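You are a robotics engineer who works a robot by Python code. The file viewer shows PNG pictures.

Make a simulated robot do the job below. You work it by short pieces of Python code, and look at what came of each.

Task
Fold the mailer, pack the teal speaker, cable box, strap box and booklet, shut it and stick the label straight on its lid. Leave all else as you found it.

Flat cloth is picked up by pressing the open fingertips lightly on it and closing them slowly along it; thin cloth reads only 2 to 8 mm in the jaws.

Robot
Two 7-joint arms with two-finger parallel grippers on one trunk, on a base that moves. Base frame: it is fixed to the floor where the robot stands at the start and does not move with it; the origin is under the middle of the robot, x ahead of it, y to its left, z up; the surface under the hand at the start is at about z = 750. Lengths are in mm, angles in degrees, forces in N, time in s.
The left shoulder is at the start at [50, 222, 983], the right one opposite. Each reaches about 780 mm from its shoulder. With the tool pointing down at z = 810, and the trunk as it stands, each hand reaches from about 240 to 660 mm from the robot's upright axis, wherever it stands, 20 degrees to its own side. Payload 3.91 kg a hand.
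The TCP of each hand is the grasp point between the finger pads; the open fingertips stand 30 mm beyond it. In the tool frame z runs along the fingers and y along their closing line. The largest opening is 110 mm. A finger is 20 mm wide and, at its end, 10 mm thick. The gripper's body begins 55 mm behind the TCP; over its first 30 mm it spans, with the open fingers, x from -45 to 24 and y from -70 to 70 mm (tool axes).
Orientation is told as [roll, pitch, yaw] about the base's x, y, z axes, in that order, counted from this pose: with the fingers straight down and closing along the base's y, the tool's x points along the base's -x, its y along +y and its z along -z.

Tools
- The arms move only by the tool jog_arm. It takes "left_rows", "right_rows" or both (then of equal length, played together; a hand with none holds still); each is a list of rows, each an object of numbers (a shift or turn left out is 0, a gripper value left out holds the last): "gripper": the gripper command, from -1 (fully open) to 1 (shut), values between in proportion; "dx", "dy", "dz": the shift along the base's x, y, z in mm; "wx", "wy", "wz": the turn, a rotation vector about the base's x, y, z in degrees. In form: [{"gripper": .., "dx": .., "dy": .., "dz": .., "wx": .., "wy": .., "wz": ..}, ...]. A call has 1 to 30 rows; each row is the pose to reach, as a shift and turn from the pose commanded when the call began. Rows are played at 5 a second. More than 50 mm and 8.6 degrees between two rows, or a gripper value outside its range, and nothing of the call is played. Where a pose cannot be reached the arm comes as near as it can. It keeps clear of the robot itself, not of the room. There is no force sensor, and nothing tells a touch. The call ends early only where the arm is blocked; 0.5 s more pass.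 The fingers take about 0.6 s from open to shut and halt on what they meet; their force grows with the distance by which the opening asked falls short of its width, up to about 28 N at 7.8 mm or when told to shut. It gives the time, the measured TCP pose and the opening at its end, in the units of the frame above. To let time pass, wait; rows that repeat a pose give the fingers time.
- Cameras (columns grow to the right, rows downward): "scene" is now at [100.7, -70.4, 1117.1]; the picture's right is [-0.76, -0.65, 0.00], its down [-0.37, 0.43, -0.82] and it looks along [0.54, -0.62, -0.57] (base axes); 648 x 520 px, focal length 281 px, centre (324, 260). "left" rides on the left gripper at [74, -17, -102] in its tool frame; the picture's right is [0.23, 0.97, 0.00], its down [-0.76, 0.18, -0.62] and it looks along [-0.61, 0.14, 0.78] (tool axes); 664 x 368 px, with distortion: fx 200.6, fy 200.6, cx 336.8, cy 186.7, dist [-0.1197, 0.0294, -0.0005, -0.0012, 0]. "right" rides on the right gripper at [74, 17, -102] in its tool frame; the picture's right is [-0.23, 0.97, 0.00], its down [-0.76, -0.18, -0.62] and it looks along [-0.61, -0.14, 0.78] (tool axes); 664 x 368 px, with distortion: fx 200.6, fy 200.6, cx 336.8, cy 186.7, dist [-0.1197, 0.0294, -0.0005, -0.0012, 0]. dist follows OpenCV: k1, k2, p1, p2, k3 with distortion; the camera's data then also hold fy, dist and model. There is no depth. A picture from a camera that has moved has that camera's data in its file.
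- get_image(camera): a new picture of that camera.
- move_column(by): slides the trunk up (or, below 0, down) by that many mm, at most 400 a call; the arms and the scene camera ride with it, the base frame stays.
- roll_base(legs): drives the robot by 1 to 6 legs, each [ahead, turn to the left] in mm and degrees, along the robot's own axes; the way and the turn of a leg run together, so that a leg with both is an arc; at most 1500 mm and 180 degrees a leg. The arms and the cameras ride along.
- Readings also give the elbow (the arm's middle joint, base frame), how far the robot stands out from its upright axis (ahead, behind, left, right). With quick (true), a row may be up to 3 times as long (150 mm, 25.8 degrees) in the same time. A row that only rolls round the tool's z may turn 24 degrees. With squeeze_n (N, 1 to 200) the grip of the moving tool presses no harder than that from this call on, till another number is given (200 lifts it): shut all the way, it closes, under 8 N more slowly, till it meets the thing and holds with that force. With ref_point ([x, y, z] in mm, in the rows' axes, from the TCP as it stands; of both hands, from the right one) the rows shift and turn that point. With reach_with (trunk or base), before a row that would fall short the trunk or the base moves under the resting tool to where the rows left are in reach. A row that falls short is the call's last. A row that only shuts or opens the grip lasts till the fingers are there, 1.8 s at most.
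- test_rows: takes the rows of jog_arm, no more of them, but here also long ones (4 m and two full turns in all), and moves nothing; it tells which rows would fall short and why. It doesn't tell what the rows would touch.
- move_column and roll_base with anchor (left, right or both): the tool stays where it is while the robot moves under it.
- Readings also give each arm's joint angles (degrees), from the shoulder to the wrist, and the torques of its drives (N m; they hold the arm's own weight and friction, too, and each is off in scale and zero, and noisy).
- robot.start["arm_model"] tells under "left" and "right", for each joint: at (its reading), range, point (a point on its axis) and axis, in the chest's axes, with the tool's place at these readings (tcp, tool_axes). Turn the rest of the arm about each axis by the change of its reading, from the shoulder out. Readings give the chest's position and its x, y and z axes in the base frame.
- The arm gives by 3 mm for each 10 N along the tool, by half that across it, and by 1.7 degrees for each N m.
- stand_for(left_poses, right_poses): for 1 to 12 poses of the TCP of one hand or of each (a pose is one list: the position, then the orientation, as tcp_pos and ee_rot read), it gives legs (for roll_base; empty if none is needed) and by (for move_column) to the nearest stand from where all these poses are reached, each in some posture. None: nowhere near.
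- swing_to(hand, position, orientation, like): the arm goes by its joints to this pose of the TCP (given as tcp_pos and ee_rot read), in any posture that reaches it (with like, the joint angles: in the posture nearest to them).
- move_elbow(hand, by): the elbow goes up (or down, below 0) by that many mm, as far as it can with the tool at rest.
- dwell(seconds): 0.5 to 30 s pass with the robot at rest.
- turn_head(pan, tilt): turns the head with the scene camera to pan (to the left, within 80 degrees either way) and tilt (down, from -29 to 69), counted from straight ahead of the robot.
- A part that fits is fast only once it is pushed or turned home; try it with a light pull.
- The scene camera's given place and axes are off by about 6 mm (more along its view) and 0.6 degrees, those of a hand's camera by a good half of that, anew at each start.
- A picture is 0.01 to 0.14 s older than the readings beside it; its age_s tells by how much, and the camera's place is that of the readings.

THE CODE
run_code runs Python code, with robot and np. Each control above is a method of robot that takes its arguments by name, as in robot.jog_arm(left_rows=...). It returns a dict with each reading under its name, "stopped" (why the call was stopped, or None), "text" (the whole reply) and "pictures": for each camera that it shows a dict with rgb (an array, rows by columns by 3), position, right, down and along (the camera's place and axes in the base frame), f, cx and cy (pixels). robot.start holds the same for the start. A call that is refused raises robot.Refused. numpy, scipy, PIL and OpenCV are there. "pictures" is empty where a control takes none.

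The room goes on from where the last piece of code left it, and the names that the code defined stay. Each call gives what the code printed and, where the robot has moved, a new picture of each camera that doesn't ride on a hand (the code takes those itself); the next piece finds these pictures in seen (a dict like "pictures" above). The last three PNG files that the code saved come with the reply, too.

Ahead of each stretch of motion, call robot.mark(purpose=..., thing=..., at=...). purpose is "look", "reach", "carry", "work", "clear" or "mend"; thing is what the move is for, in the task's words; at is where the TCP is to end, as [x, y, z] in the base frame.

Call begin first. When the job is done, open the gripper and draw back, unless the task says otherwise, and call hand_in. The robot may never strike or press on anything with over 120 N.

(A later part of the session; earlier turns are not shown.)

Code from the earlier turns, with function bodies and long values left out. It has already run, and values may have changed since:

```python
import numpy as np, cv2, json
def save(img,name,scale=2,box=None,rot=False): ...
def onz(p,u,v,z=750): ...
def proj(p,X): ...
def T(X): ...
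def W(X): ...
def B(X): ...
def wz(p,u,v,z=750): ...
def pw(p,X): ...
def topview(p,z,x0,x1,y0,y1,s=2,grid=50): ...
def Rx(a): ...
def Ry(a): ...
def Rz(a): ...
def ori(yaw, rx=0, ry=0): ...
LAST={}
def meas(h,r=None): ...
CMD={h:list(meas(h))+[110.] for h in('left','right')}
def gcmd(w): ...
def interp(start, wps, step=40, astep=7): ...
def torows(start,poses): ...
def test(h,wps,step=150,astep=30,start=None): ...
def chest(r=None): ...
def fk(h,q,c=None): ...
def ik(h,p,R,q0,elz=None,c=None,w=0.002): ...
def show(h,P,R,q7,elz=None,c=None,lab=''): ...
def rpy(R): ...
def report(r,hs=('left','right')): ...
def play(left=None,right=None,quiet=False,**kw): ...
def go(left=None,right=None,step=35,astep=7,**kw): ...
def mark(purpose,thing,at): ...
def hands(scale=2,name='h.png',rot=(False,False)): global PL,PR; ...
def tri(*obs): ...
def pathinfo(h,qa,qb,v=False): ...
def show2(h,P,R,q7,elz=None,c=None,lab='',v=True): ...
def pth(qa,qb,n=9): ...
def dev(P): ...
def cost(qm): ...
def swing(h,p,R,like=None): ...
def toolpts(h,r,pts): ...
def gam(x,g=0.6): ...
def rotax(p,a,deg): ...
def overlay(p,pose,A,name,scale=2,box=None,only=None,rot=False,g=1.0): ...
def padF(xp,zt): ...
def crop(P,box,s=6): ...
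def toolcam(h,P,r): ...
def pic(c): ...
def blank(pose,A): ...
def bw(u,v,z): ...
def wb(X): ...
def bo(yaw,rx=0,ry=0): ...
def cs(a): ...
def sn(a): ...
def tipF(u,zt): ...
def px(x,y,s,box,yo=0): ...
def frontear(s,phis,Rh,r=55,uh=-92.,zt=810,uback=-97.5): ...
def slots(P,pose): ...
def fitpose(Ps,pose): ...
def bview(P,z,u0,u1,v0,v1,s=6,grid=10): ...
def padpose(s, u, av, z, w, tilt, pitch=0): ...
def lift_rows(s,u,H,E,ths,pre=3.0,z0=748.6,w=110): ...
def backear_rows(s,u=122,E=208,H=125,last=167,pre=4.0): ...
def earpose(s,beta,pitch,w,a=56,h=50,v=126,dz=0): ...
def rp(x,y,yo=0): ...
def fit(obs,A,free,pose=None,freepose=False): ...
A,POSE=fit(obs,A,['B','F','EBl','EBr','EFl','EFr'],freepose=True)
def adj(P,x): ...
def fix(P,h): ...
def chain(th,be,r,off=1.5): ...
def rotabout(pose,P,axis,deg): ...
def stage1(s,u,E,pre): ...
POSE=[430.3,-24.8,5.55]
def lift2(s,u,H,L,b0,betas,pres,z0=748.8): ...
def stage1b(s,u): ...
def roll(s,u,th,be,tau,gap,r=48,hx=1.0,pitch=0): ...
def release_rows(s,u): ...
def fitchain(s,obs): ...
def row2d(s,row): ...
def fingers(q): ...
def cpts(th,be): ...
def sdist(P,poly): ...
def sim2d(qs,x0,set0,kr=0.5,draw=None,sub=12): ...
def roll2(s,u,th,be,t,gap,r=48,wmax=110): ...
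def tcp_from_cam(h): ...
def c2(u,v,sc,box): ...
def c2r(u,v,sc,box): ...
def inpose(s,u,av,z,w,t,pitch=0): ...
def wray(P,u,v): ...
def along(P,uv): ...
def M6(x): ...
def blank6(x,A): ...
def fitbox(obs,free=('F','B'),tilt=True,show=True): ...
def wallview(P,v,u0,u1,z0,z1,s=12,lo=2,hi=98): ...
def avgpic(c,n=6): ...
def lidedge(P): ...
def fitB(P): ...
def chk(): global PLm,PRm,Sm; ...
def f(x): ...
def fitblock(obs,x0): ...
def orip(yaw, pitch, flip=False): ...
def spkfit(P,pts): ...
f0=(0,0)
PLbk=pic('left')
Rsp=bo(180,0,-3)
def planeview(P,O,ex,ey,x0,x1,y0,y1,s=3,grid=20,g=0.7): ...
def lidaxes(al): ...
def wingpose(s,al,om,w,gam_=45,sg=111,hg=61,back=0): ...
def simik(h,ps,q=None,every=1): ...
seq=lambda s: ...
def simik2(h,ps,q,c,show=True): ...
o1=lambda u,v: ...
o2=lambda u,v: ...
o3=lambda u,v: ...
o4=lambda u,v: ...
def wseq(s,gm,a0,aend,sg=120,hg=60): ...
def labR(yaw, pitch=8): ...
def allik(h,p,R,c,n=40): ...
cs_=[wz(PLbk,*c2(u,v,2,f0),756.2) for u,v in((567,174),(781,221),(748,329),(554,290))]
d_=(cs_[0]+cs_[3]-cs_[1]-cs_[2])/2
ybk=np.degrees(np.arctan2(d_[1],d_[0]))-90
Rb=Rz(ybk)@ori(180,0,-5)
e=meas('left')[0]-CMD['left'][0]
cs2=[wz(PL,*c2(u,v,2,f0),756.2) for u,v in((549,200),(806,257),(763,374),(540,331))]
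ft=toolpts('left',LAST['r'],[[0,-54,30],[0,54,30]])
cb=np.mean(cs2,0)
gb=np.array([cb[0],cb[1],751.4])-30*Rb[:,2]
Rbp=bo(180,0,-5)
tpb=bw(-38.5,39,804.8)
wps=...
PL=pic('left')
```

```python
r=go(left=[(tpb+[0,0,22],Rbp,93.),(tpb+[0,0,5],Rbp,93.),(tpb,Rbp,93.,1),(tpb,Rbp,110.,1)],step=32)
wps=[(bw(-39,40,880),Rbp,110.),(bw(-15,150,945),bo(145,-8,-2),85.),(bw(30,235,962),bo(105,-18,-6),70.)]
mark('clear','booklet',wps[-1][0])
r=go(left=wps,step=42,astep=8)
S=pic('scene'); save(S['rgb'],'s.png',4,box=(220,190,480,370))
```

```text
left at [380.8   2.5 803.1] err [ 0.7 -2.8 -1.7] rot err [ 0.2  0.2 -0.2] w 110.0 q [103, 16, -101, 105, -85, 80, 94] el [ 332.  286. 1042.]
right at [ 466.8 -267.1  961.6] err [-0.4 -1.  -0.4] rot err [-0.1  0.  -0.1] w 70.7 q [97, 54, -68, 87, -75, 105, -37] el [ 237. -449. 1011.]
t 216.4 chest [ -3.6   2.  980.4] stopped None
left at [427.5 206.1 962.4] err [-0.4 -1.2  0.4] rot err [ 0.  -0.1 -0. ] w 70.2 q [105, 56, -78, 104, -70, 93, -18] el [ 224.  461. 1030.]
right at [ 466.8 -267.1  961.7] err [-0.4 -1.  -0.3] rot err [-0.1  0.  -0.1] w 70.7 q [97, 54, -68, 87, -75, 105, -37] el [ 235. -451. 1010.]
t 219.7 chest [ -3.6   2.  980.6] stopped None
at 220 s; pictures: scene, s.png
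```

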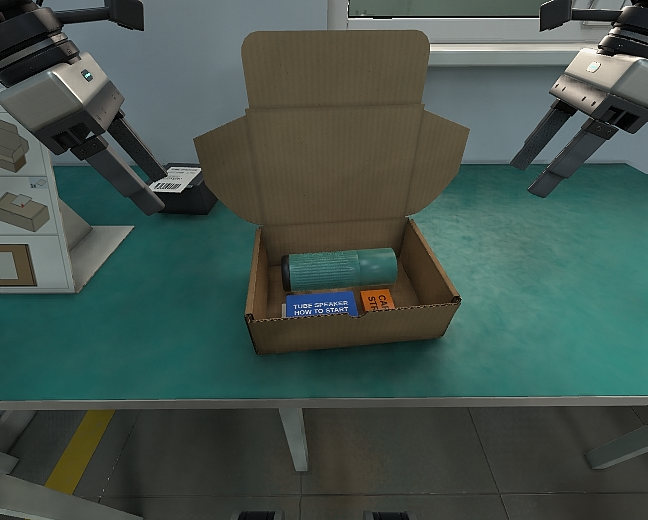

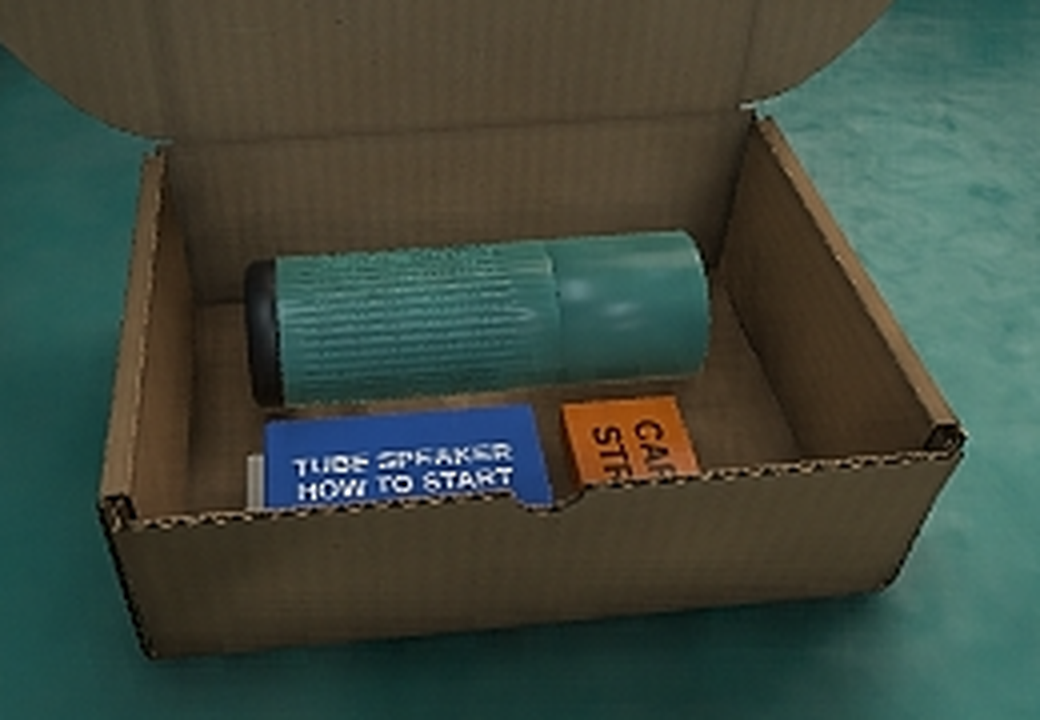

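```python
def tostand(ps,d,th):  # arc leg d, turn th
    t=np.radians(th); o=np.array([d*np.sinc(t/np.pi),d*(1-np.cos(t))/t if th else 0,0]); Rm=Rz(-th)
    return [(Rm@(p-o),Rm@R,w) for p,R,w in ps]
qr=np.array(LAST['r']['right_joint angles'],float); ql=np.array(LAST['r']['left_joint angles'],float); c0=np.array([-3,1.5,982.])
for d,th in((-80,0),(-90,2),(-100,3),(-100,5),(-115,6),(-125,8)):
    a=simik2('right',tostand(wseq(-1,24,82,50),d,th),qr,c0,False); b=simik2('left',tostand(wseq(1,24,82,50),d,th),ql,c0,False)
    a0=simik2('right',tostand(wseq(-1,24,82,50)[:2],d,th),qr,c0,False); b0=simik2('left',tostand(wseq(1,24,82,50)[:2],d,th),ql,c0,False)
    print(d,th,a0[0][3].round(0),a[0].round(0),[float(v) for v in a[1:]],b0[0][3].round(0),b[0].round(0),[float(v) for v in b[1:]])
print(LAST['r']['robot x, y, heading'],LAST['r']['stands out'])
```

```text
-80 0 45.0 [  83.   56.  -79.  142. -151.   84.   80.] [0.0, 1.9] 70.0 [ 102.   26.  -97.  136. -142.  107.  110.] [0.0, 7.6]
-90 2 43.0 [  83.   57.  -79.  142. -151.   84.   80.] [0.0, 2.4] 63.0 [ 102.   25.  -97.  133. -143.  104.  108.] [0.0, 11.1]
-100 3 39.0 [  83.   58.  -79.  140. -151.   83.   80.] [0.0, 3.7] 57.0 [ 103.   25.  -98.  130. -144.  101.  106.] [0.0, 13.5]
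-100 5 44.0 [  83.   61.  -78.  142. -151.   84.   80.] [0.0, 2.0] 53.0 [ 103.   23.  -98.  129. -144.   99.  106.] [0.0, 14.9]
-115 6 37.0 [  83.   61.  -79.  140. -151.   82.   80.] [0.0, 4.4] 43.0 [ 103.   23.  -99.  126. -144.   96.  104.] [0.0, 15.0]
-125 8 35.0 [  84.   63.  -79.  139. -151.   82.   80.] [0.0, 4.9] 29.0 [ 104.   21. -100.  122. -144.   92.  103.] [0.0, 15.3]
[196.9, -105.5, -56.2] [527.0, 293.0, 525.0, 519.0]
at 220 s; pictures: none, as the robot has not moved
```

```python
mark('reach','mailer lid wings',wingpose(-1,82,0,70,24,120,60)[0])
r=robot.roll_base(legs=[[-110,5]],anchor='both'); LAST['r']=r; print(r['text'][:400]); report(r)
for h in('left','right'): CMD[h][0],CMD[h][1]=meas(h,r)
S=avgpic('scene',3)
overlay(S,POSE,A,'so.png',3,box=(170,10,540,380),g=0.8); print(r['robot x, y, heading'])
```

```text
clock: 222.7
left_tcp_pos: [604.0, -346.4, 962.8]
left_ee_rot: [-1.1, 18.9, 53.4]
left_gripper_width: 70.2
left_joint angles: [102.7, 31.7, -79.4, 65.7, -75.9, 94.6, -37.1]
left_joint torques: [14.6, -1.72, 5.81, -0.73, 0.25, -0.41, -0.01]
left_elbow: [603.8, -27.0, 1043.0]
right_tcp_pos: [234.6, -641.3, 961.9]
right_ee_rot: [-0.7, 16.6, -159.7]
right_gripper_width: 70.7
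right_joint angles: [99.7,
left at [426.8 204.4 962.8] err [-1.  -3.   0.8] rot err [-0.1  0.2 -0.2] w 70.2 q [103, 32, -79, 66, -76, 95, -37] el [ 161.  382. 1043.]
right at [ 466.4 -266.6  961.9] err [-0.8 -0.5 -0.1] rot err [-0.1  0.  -0.1] w 70.7 q [100, 42, -71, 56, -83, 106, -53] el [ 202. -382. 1026.]
t 222.7 chest [-113.1   -3.1  980.8] stopped None
[128.6, -12.2, -51.0]
at 223 s; pictures: scene, so.png
```

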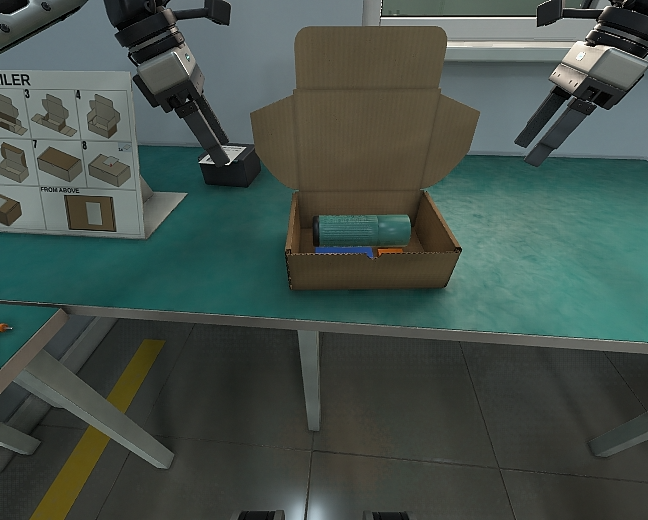

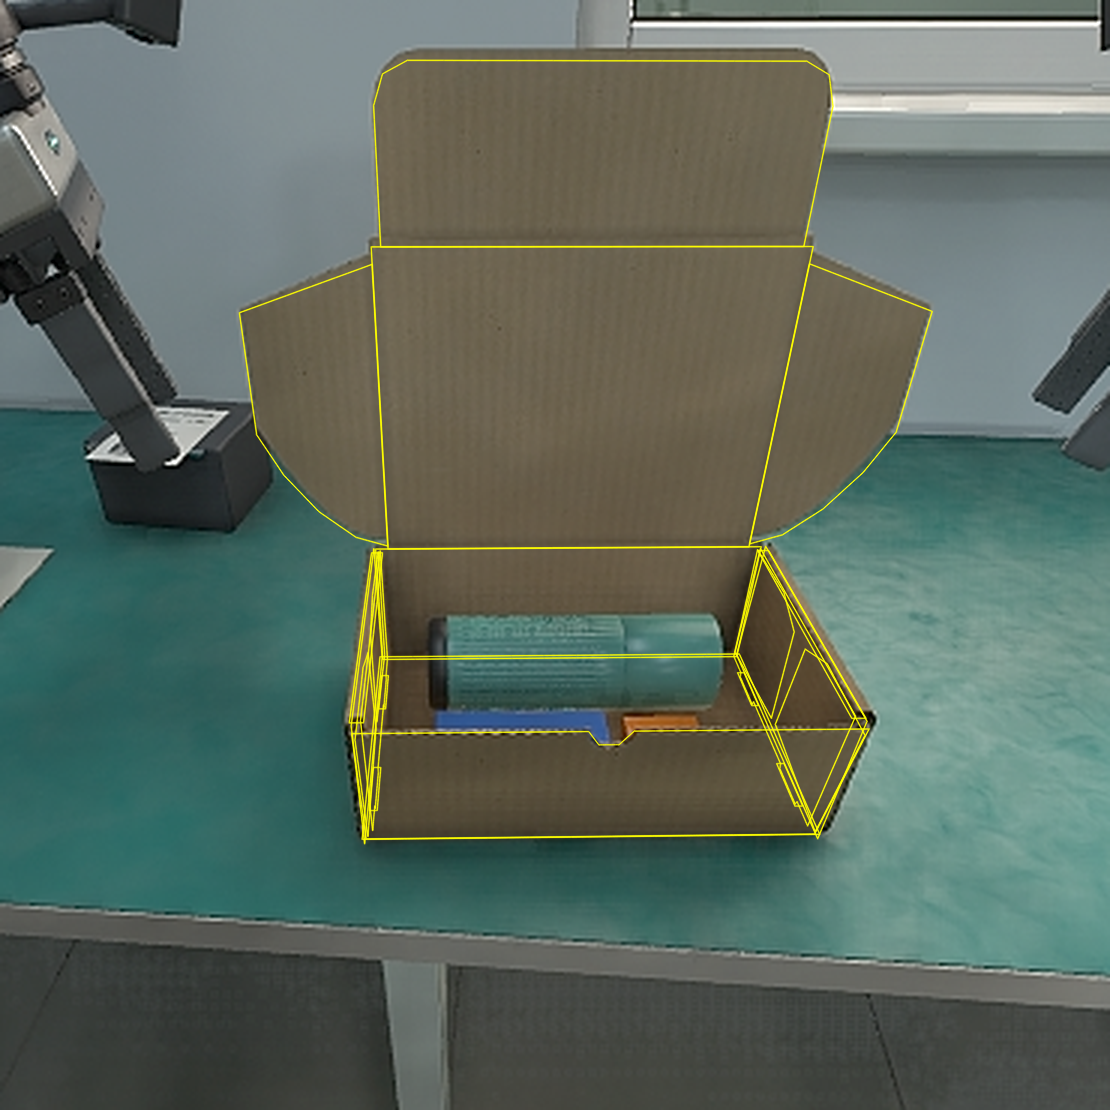

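```python
GM,SG,HG=24,120,60
wp=lambda s,al,om,w,back=0:wingpose(s,al,om,w,GM,SG,HG,back)
def appr(s):
    g_=wp(s,84,0,84); return [(g_[0]+s*52*lidaxes(84)[3]+[0,0,10],g_[1],84.),g_]
fold=lambda s:[wp(s,84-2*k/12,92*k/12,0.6) for k in range(1,13)]
tilt=lambda s:[wp(s,a,92,0.6) for a in(78,73,68,63,58,54,50)]
for h,s in(('left',1),('right',-1)):
    print(test(h,appr(s)+fold(s)[2::3]+tilt(s)[::2]+[wp(s,50,92,18,52)],100,25)[:200])
mark('reach','mailer lid wings',wp(-1,84,0,0)[0])
Lr=interp(CMD['left'],appr(1),25,6); Rr=interp(CMD['right'],appr(-1),25,6)
r=play(left=Lr,right=Rr)
S=pic('scene'); PL=pic('left'); PR=pic('right')
save(np.vstack([PL['rgb'],PR['rgb']]),'h.png',1.6)
```

```text
every row is in reach
right hand would fall short: row 1 (row 1: the arm is stretched; short by 6.0 mm and 2.0 degrees; another posture of the arm reaches the last pose; with reach_with the robot looks for a place from whi
!!! clock: 224.0
left_tcp_pos: [622.9, -399.2, 962.6]
left_ee_rot: [-6.6, 23.8, 36.9]
left_gripper_width: 84.4
left_joint angles: [101.4, 20.0, -77.1, 42.4, -75.7, 93.5, -63.8]
left_joint torques: [15.99, -0.75, 4.6, 0.06, 0.43, -0.36, 0.0]
left_elbow: [576.8, -80.6, 1041.7]
right_tcp_pos: [279.1, -677.9, 966.8]
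right_ee_rot: [5.7, 23.4, -139.4]
right_gripper_width: 84.5
right_joint angles: [105.5, 18.0, -74.8, 5.8, -83.5, 105.4, -96.5]
right_joint torques: [17.08, -1.03, 0.84, 2.19, 0.31, -0.1, 0.01]
right_elbow: [105.3, -450.0, 1064.1]
right hand out of reach, approached as far as the arm can: row 4 (row 4: the arm is stretched; short by 7.0 mm and 2.0 degrees)
left joints allow a turn about the tool's z of: [110.0, -240.0]
right joints allow a turn about the tool's z of: [270.0, -80.0]
trunk travel left (down, up): [-223.0, 260.0]
robot x, y, heading: [128.5, -12.1, -51.0]
stands out: [668.0, 293.0, 370.0, 424.0]
chest position: [129.2, -13.5, 981.1]
chest axes: [[0.6258, -0.78, 0.0], [0.78, 0.6258, 0.0001], [-0.0001, -0.0001, 1.0]]
head pan, tilt: [0.0, 42.0]
left at [481.2 190.7 962.6] err [-3.9 35.9  6.5] rot err [ 0.1 -0.  -0.2] w 84.4 q [101, 20, -77, 42, -76, 94, -64] el [ 191.  330. 1042.]
right at [ 521.6 -250.   966.8] err [ -0.1 -53.7  10.7] rot err [-0.6  0.7 -1.5] w 84.5 q [106, 18, -75, 6, -84, 105, -96] el [ 236. -268. 1064.]
t 224.0 chest [-113.9   -5.   981.1] stopped None
at 224 s; pictures: scene, h.png
```

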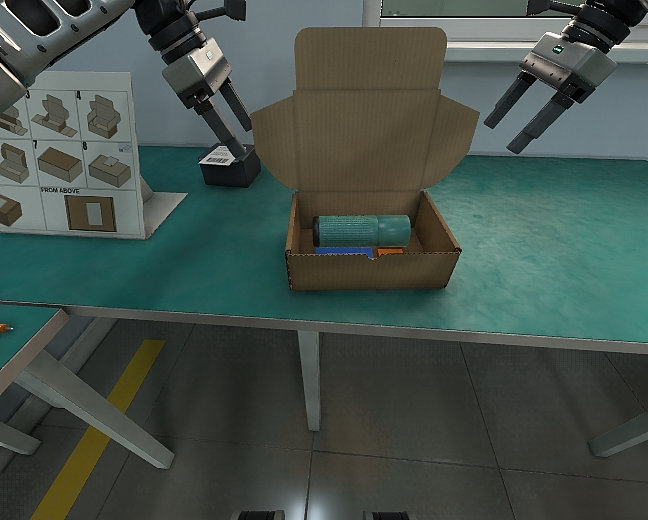

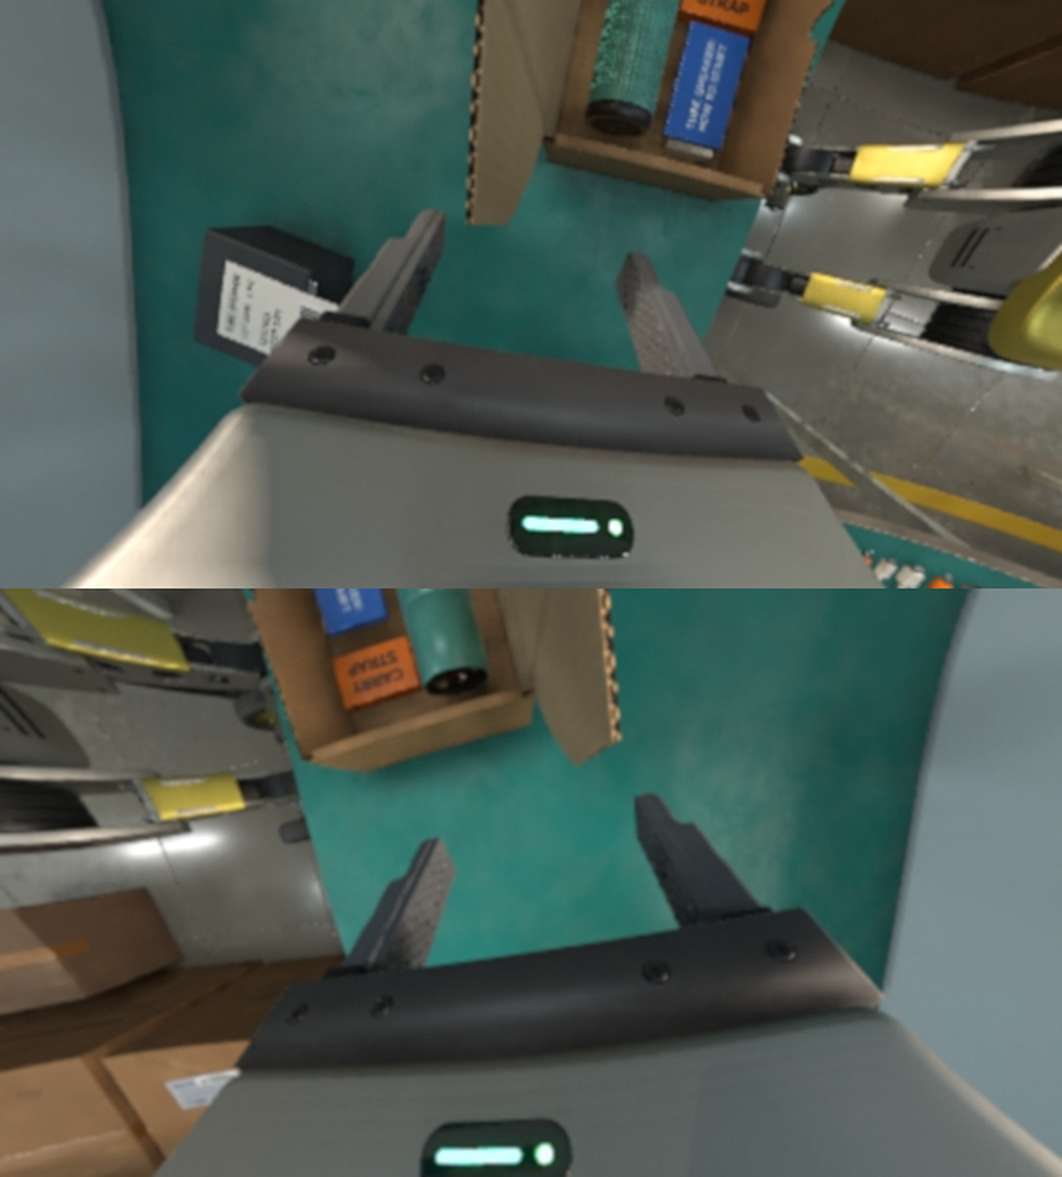

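```python
A0=82
fold=lambda s:[wp(s,A0,92*k/12,0.6) for k in range(1,13)]
ok=True
for h,s in(('left',1),('right',-1)):
    tx=test(h,[wp(s,A0,0,98)]+fold(s)[2::3]+tilt(s)[::2]+[wp(s,50,92,18,52)],100,25); print(tx[:200]); ok&=tx.startswith('every')
if ok:
    mark('reach','mailer lid wings',wp(-1,A0,0,0)[0])
    r=go(left=[wp(1,A0,0,98)+(3,)],right=[wp(-1,A0,0,98)+(3,)])
    S=pic('scene'); PL=pic('left'); PR=pic('right')
    save(np.vstack([PL['rgb'],PR['rgb']]),'h.png',1.6)
```

```text
every row is in reach
every row is in reach
left at [480.8 155.4 954.4] err [-0.1  1.  -1.2] rot err [-0.1  0.2  0.1] w 98.5 q [101, 19, -77, 47, -77, 90, -59] el [ 192.  323. 1036.]
right at [ 517.1 -195.5  954.6] err [-0.4  1.2 -1. ] rot err [ 0.   0.  -0.5] w 97.5 q [99, 28, -71, 38, -81, 99, -78] el [ 231. -322. 1032.]
t 225.2 chest [-113.2   -4.2  979.9] stopped None
at 225 s; pictures: scene, h.png
```

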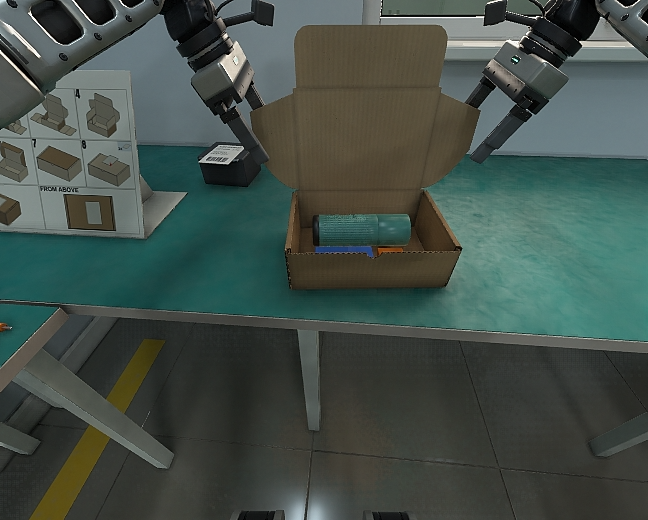

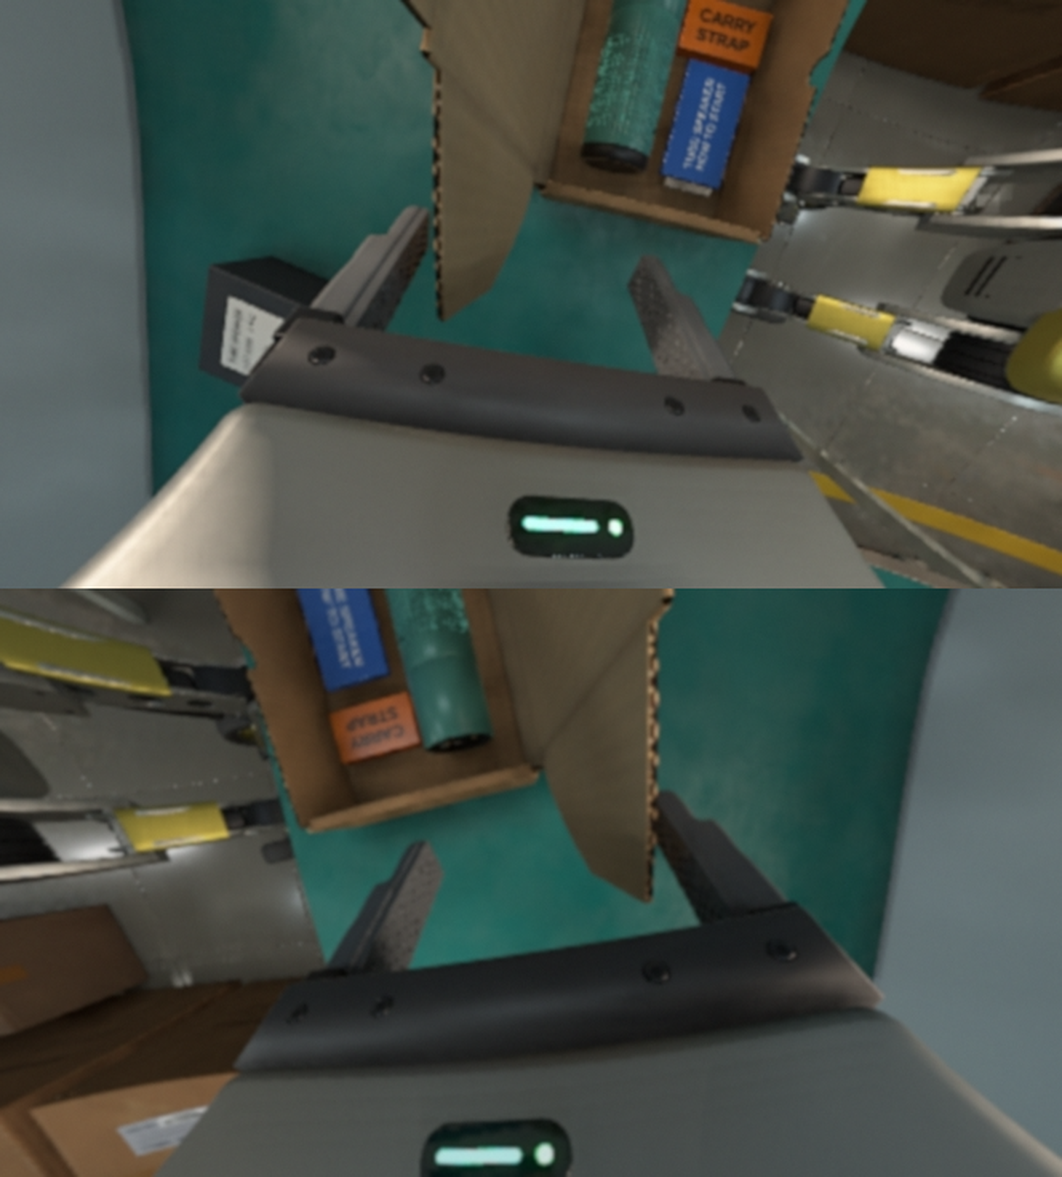

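```python
mark('work','mailer lid wings',wp(-1,A0,92,0)[0])
cl=lambda s:[wp(s,A0,0,w) for w in(66,36,12,0.6,0.6)]
r=play(left=cl(1)+fold(1)[:5],right=cl(-1)+fold(-1)[:5])
def ovl(al,om,name='so.png',T=0):
    global S
    S=pic('scene'); A.update(L=180-al-A['B'],Wl=om,Wr=om,T=T)
    overlay(S,POSE,A,name,3,box=(170,10,540,330),g=0.8,only=['L','T','Wl','Wr','F'])
ovl(A0,38)
PL=pic('left'); PR=pic('right'); save(np.vstack([PL['rgb'],PR['rgb']]),'h.png',1.6)
```

```text
left at [447.2 138.6 950. ] err [ 1.6  1.  -0.5] rot err [ 0.  -0.2  0.2] w 2.4 q [102, 31, -82, 81, -89, 76, 0] el [ 168.  378. 1034.]
right at [ 478.7 -187.6  949.8] err [-0.8  0.1 -0.7] rot err [ 0.1 -0.4 -0.5] w 2.4 q [95, 46, -71, 79, -87, 83, -20] el [ 191. -402. 1003.]
t 228.2 chest [-113.1   -4.2  979.9] stopped None
at 228 s; pictures: scene, so.png, h.png
```

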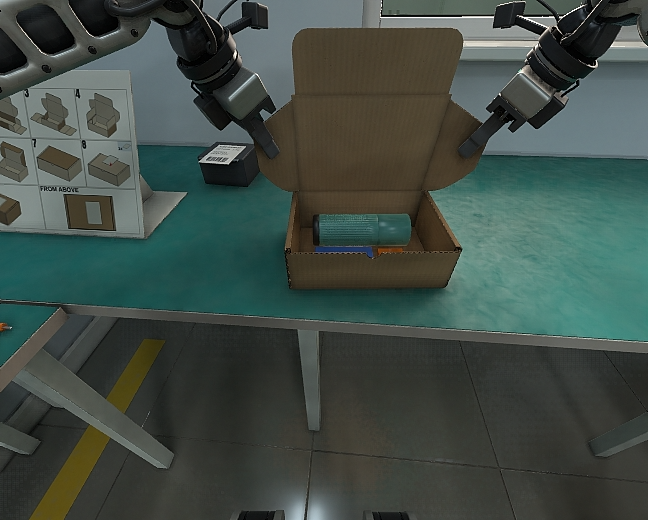

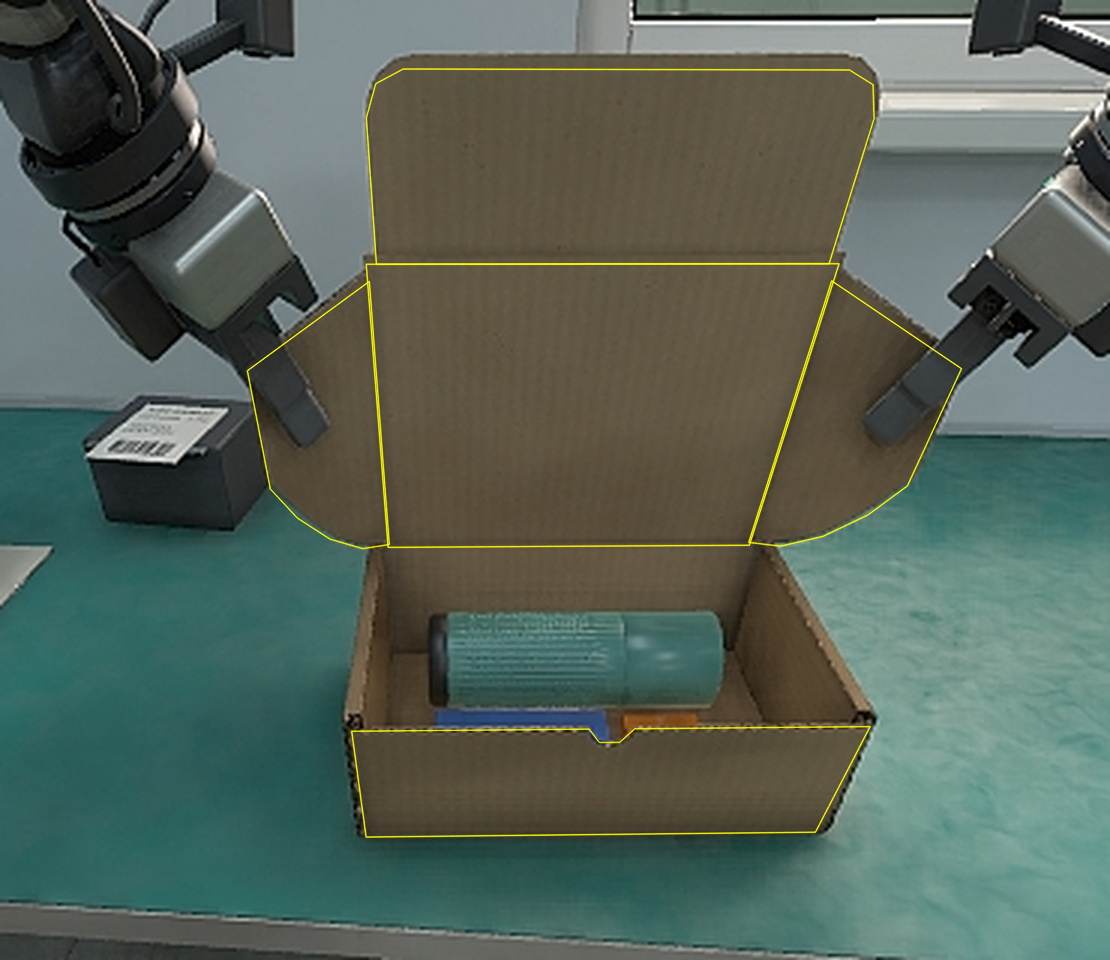

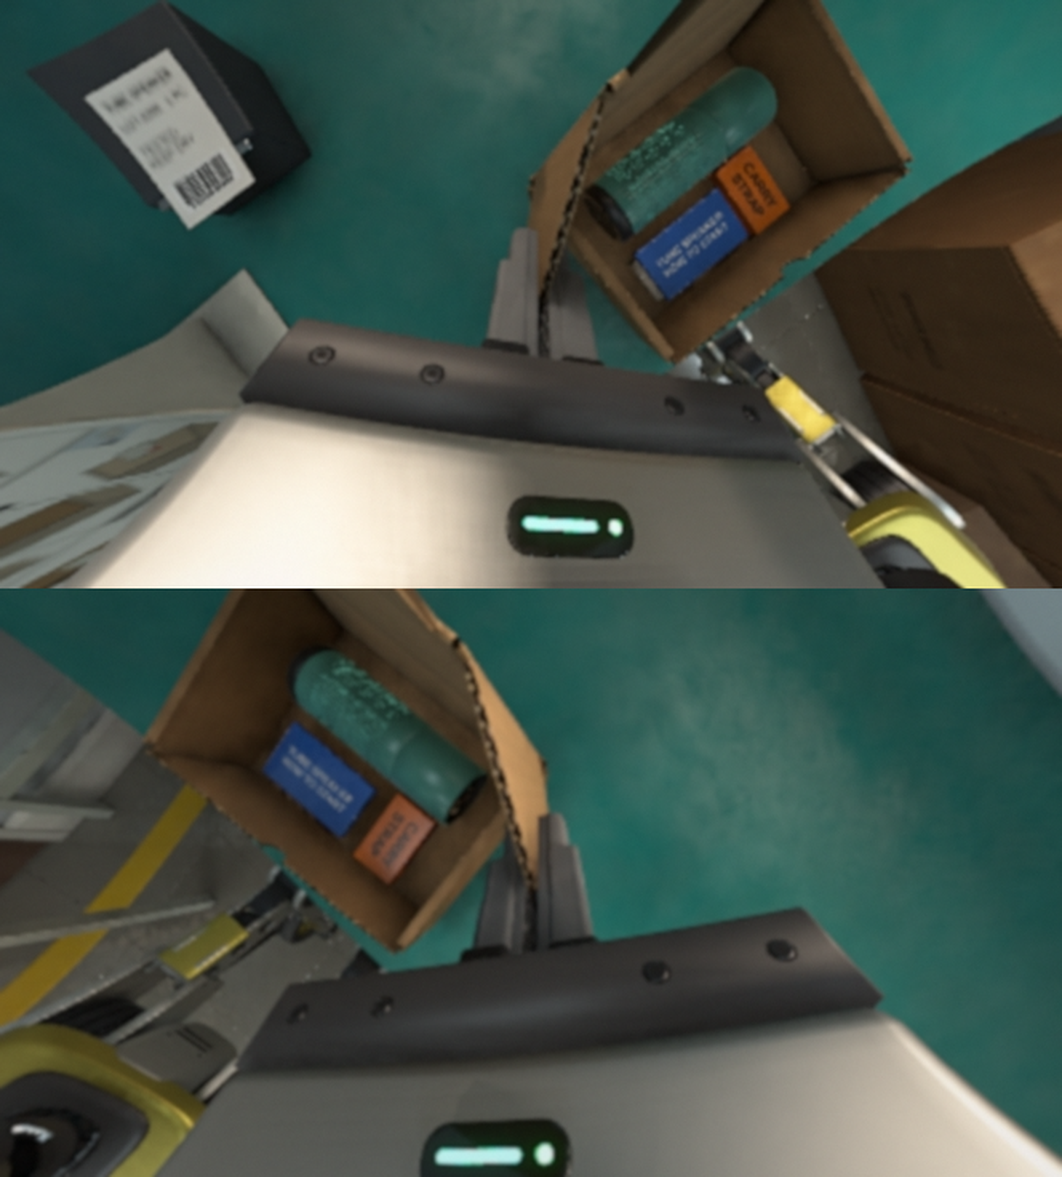

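```python
PLlab=avgpic('left',4); Slab=avgpic('scene',4)
r=play(left=fold(1)[5:]+tilt(1)[:2],right=fold(-1)[5:]+tilt(-1)[:2])
ovl(73,92)
PL=pic('left'); PR=pic('right'); save(np.vstack([PL['rgb'],PR['rgb']]),'h.png',1.6)
```

```text
left at [413.3  85.3 934.5] err [1.2 0.5 0.5] rot err [-0.2 -0.1  0.2] w 2.4 q [108, 22, -93, 98, -114, 83, 82] el [ 180.  339. 1066.]
right at [ 435.4 -141.9  934. ] err [-0.3  0.9 -0. ] rot err [ 0.1 -0.  -0.2] w 2.4 q [93, 46, -76, 109, -119, 86, 62] el [ 190. -403. 1000.]
t 230.4 chest [-113.6   -3.2  982.4] stopped None
at 230 s; pictures: scene, so.png, h.png
```

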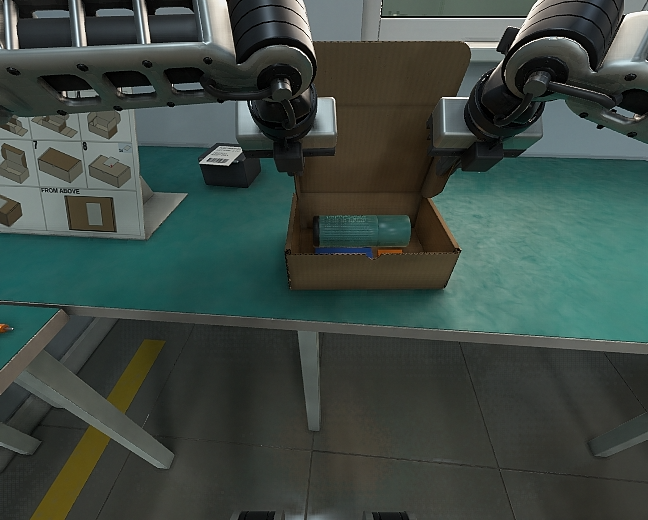

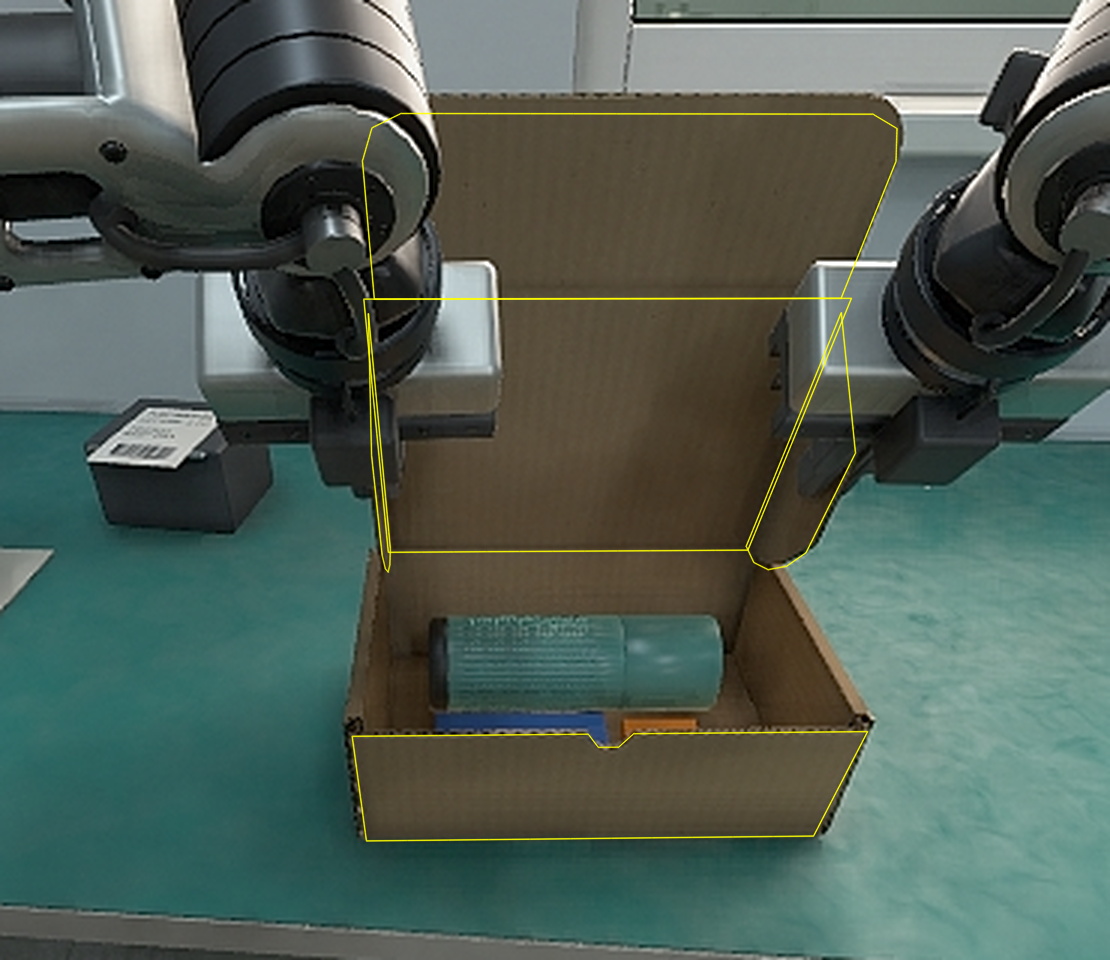

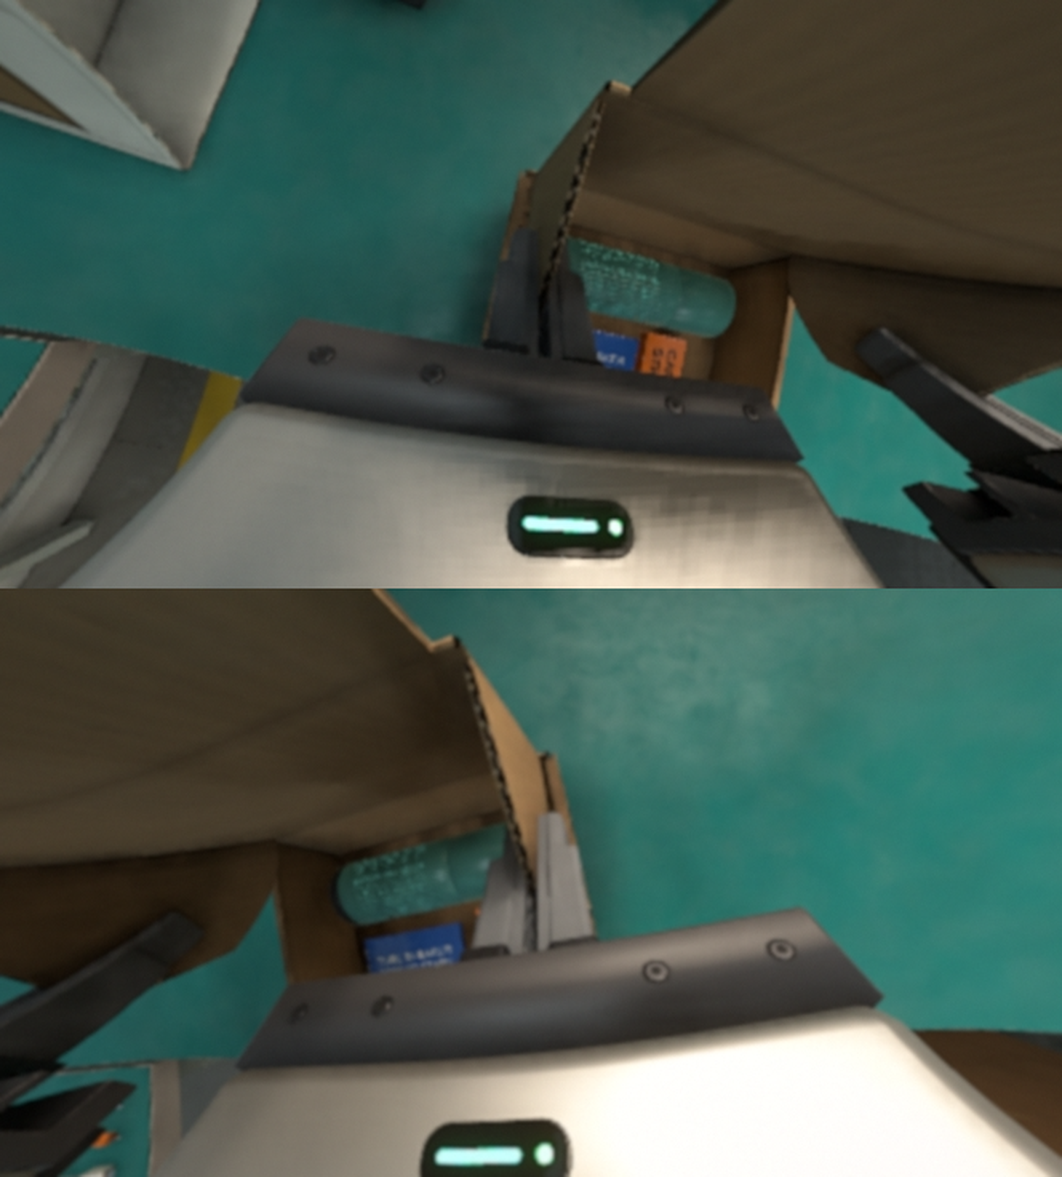

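```python
for ae in(50,46,42):
    print(ae,[test(h,[wp(s,a,92,0.6) for a in(65,57,ae)]+[wp(s,ae,92,16,50)],100,25)[:120] for h,s in(('left',1),('right',-1))])
```

```text
50 ['every row is in reach', 'every row is in reach']
46 ['every row is in reach', 'every row is in reach']
42 ['every row is in reach', 'right hand would fall short: row 3, 4 (row 3: joint 5 at its end (1 is at the shoulder); short by 8.0 mm and 3.0 degrees']
at 230 s; pictures: scene
```

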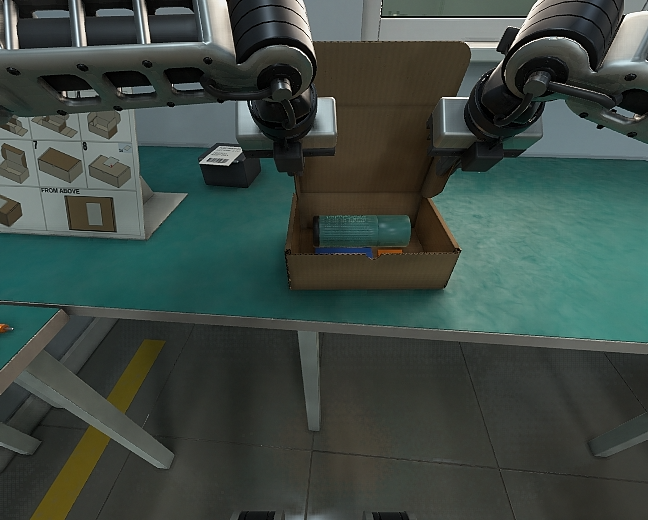

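```python
AE=46.5
mark('work','mailer lid',wp(-1,AE,92,0)[0])
tl=lambda s:[wp(s,a,92,0.6) for a in(68,63,58,53,49,AE)]+[wp(s,AE,91,0.6),wp(s,AE,90,16)]
r=play(left=tl(1),right=tl(-1))
ovl(AE,88)
PL=pic('left'); PR=pic('right'); save(np.vstack([PL['rgb'],PR['rgb']]),'h.png',1.6)
```

```text
left at [379.3  83.8 881.5] err [ 1.   0.4 -1. ] rot err [-0.4 -0.1  0.5] w 16.2 q [102, 22, -107, 120, -153, 90, 108] el [ 188.  342. 1033.]
right at [ 400.8 -147.1  879.6] err [-1.7  1.3 -2.9] rot err [ 0.1  0.1 -0.3] w 16.2 q [78, 57, -83, 131, -163, 75, 82] el [ 150. -443.  946.]
t 232.3 chest [-113.4   -3.1  982.2] stopped None
at 232 s; pictures: scene, so.png, h.png
```

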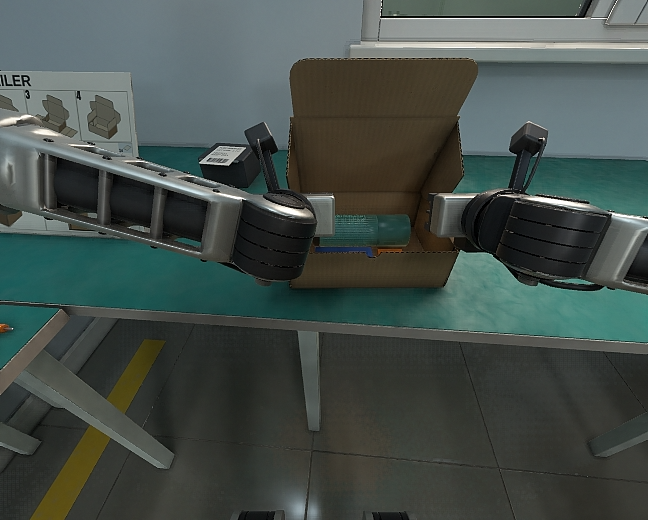

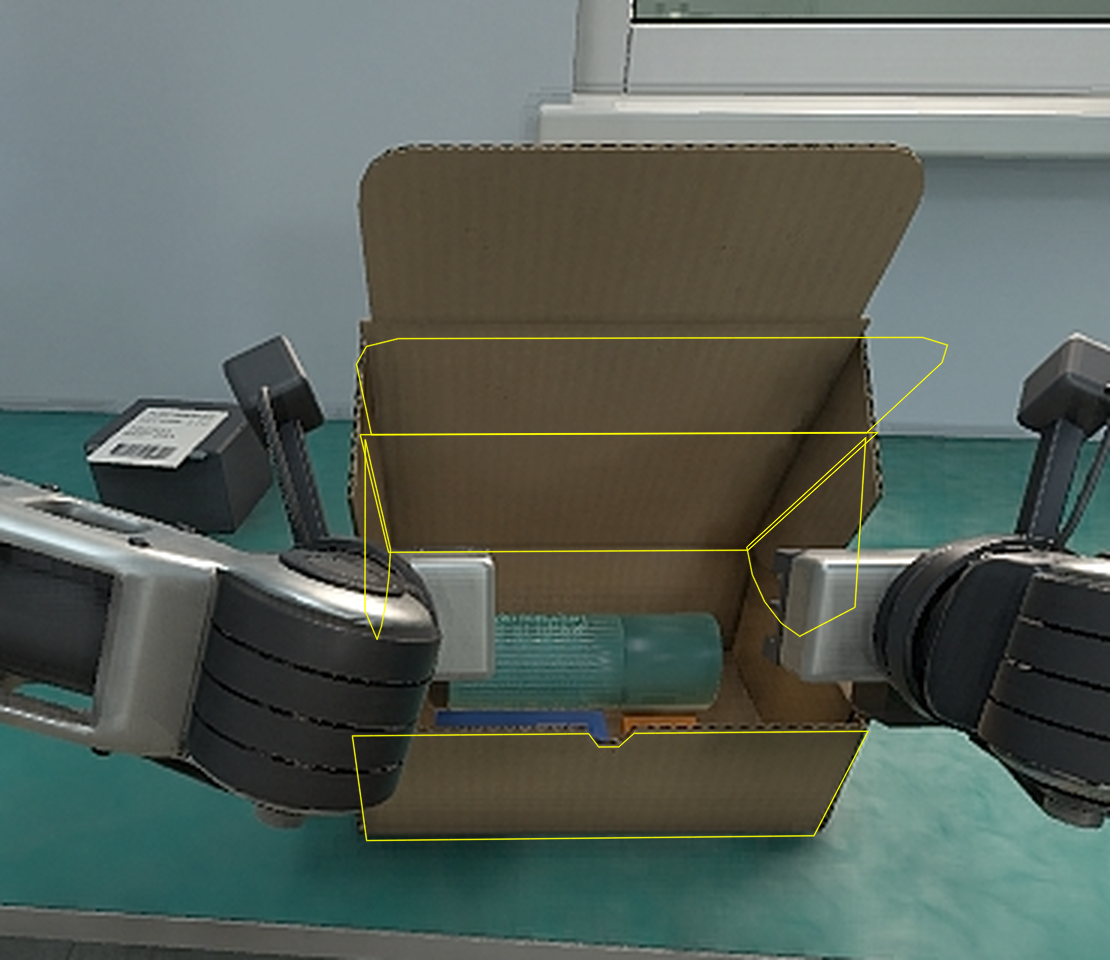

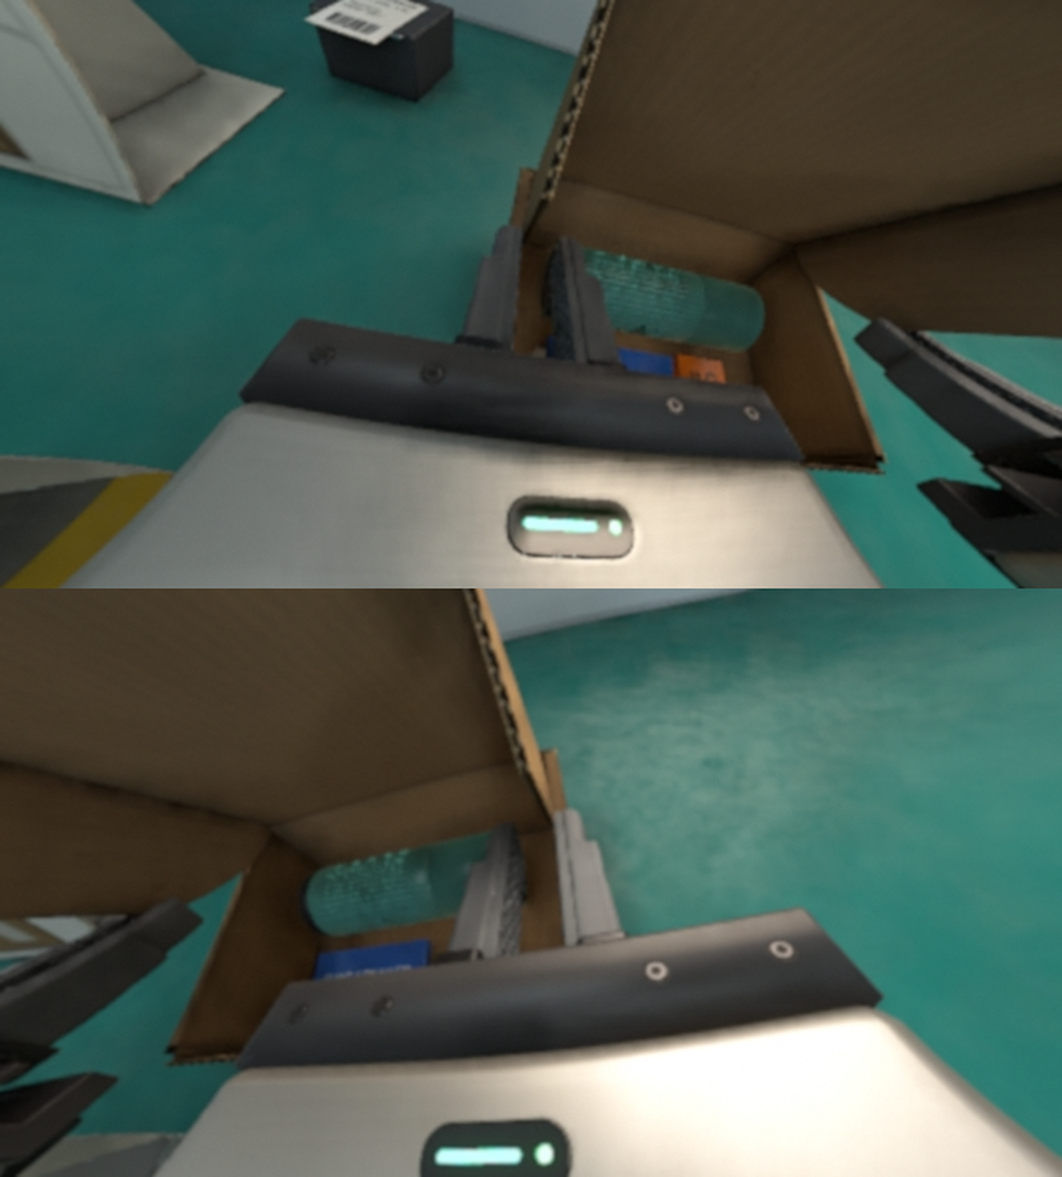

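```python
import inspect
S=pic('scene'); PL=pic('left'); PR=pic('right')
save(gam(S['rgb'],0.8) if 'gam' in dir() else S['rgb'],'s.png',2)
save(PL['rgb'],'l.png',2,rot=True); save(PR['rgb'],'r.png',2,rot=True)
print(A)
```

```text
{'F': 84.4, 'EFl': 90, 'EFr': 90, 'EBr': 90, 'EBl': 90, 'B': 84.6, 'L': 48.900000000000006, 'T': 0, 'Sl': 90, 'Rl': 90, 'Il': 90, 'Sr': 90, 'Rr': 90, 'Ir': 90, 'Wl': 88, 'Wr': 88}
at 232 s; pictures: s.png, l.png, r.png
```

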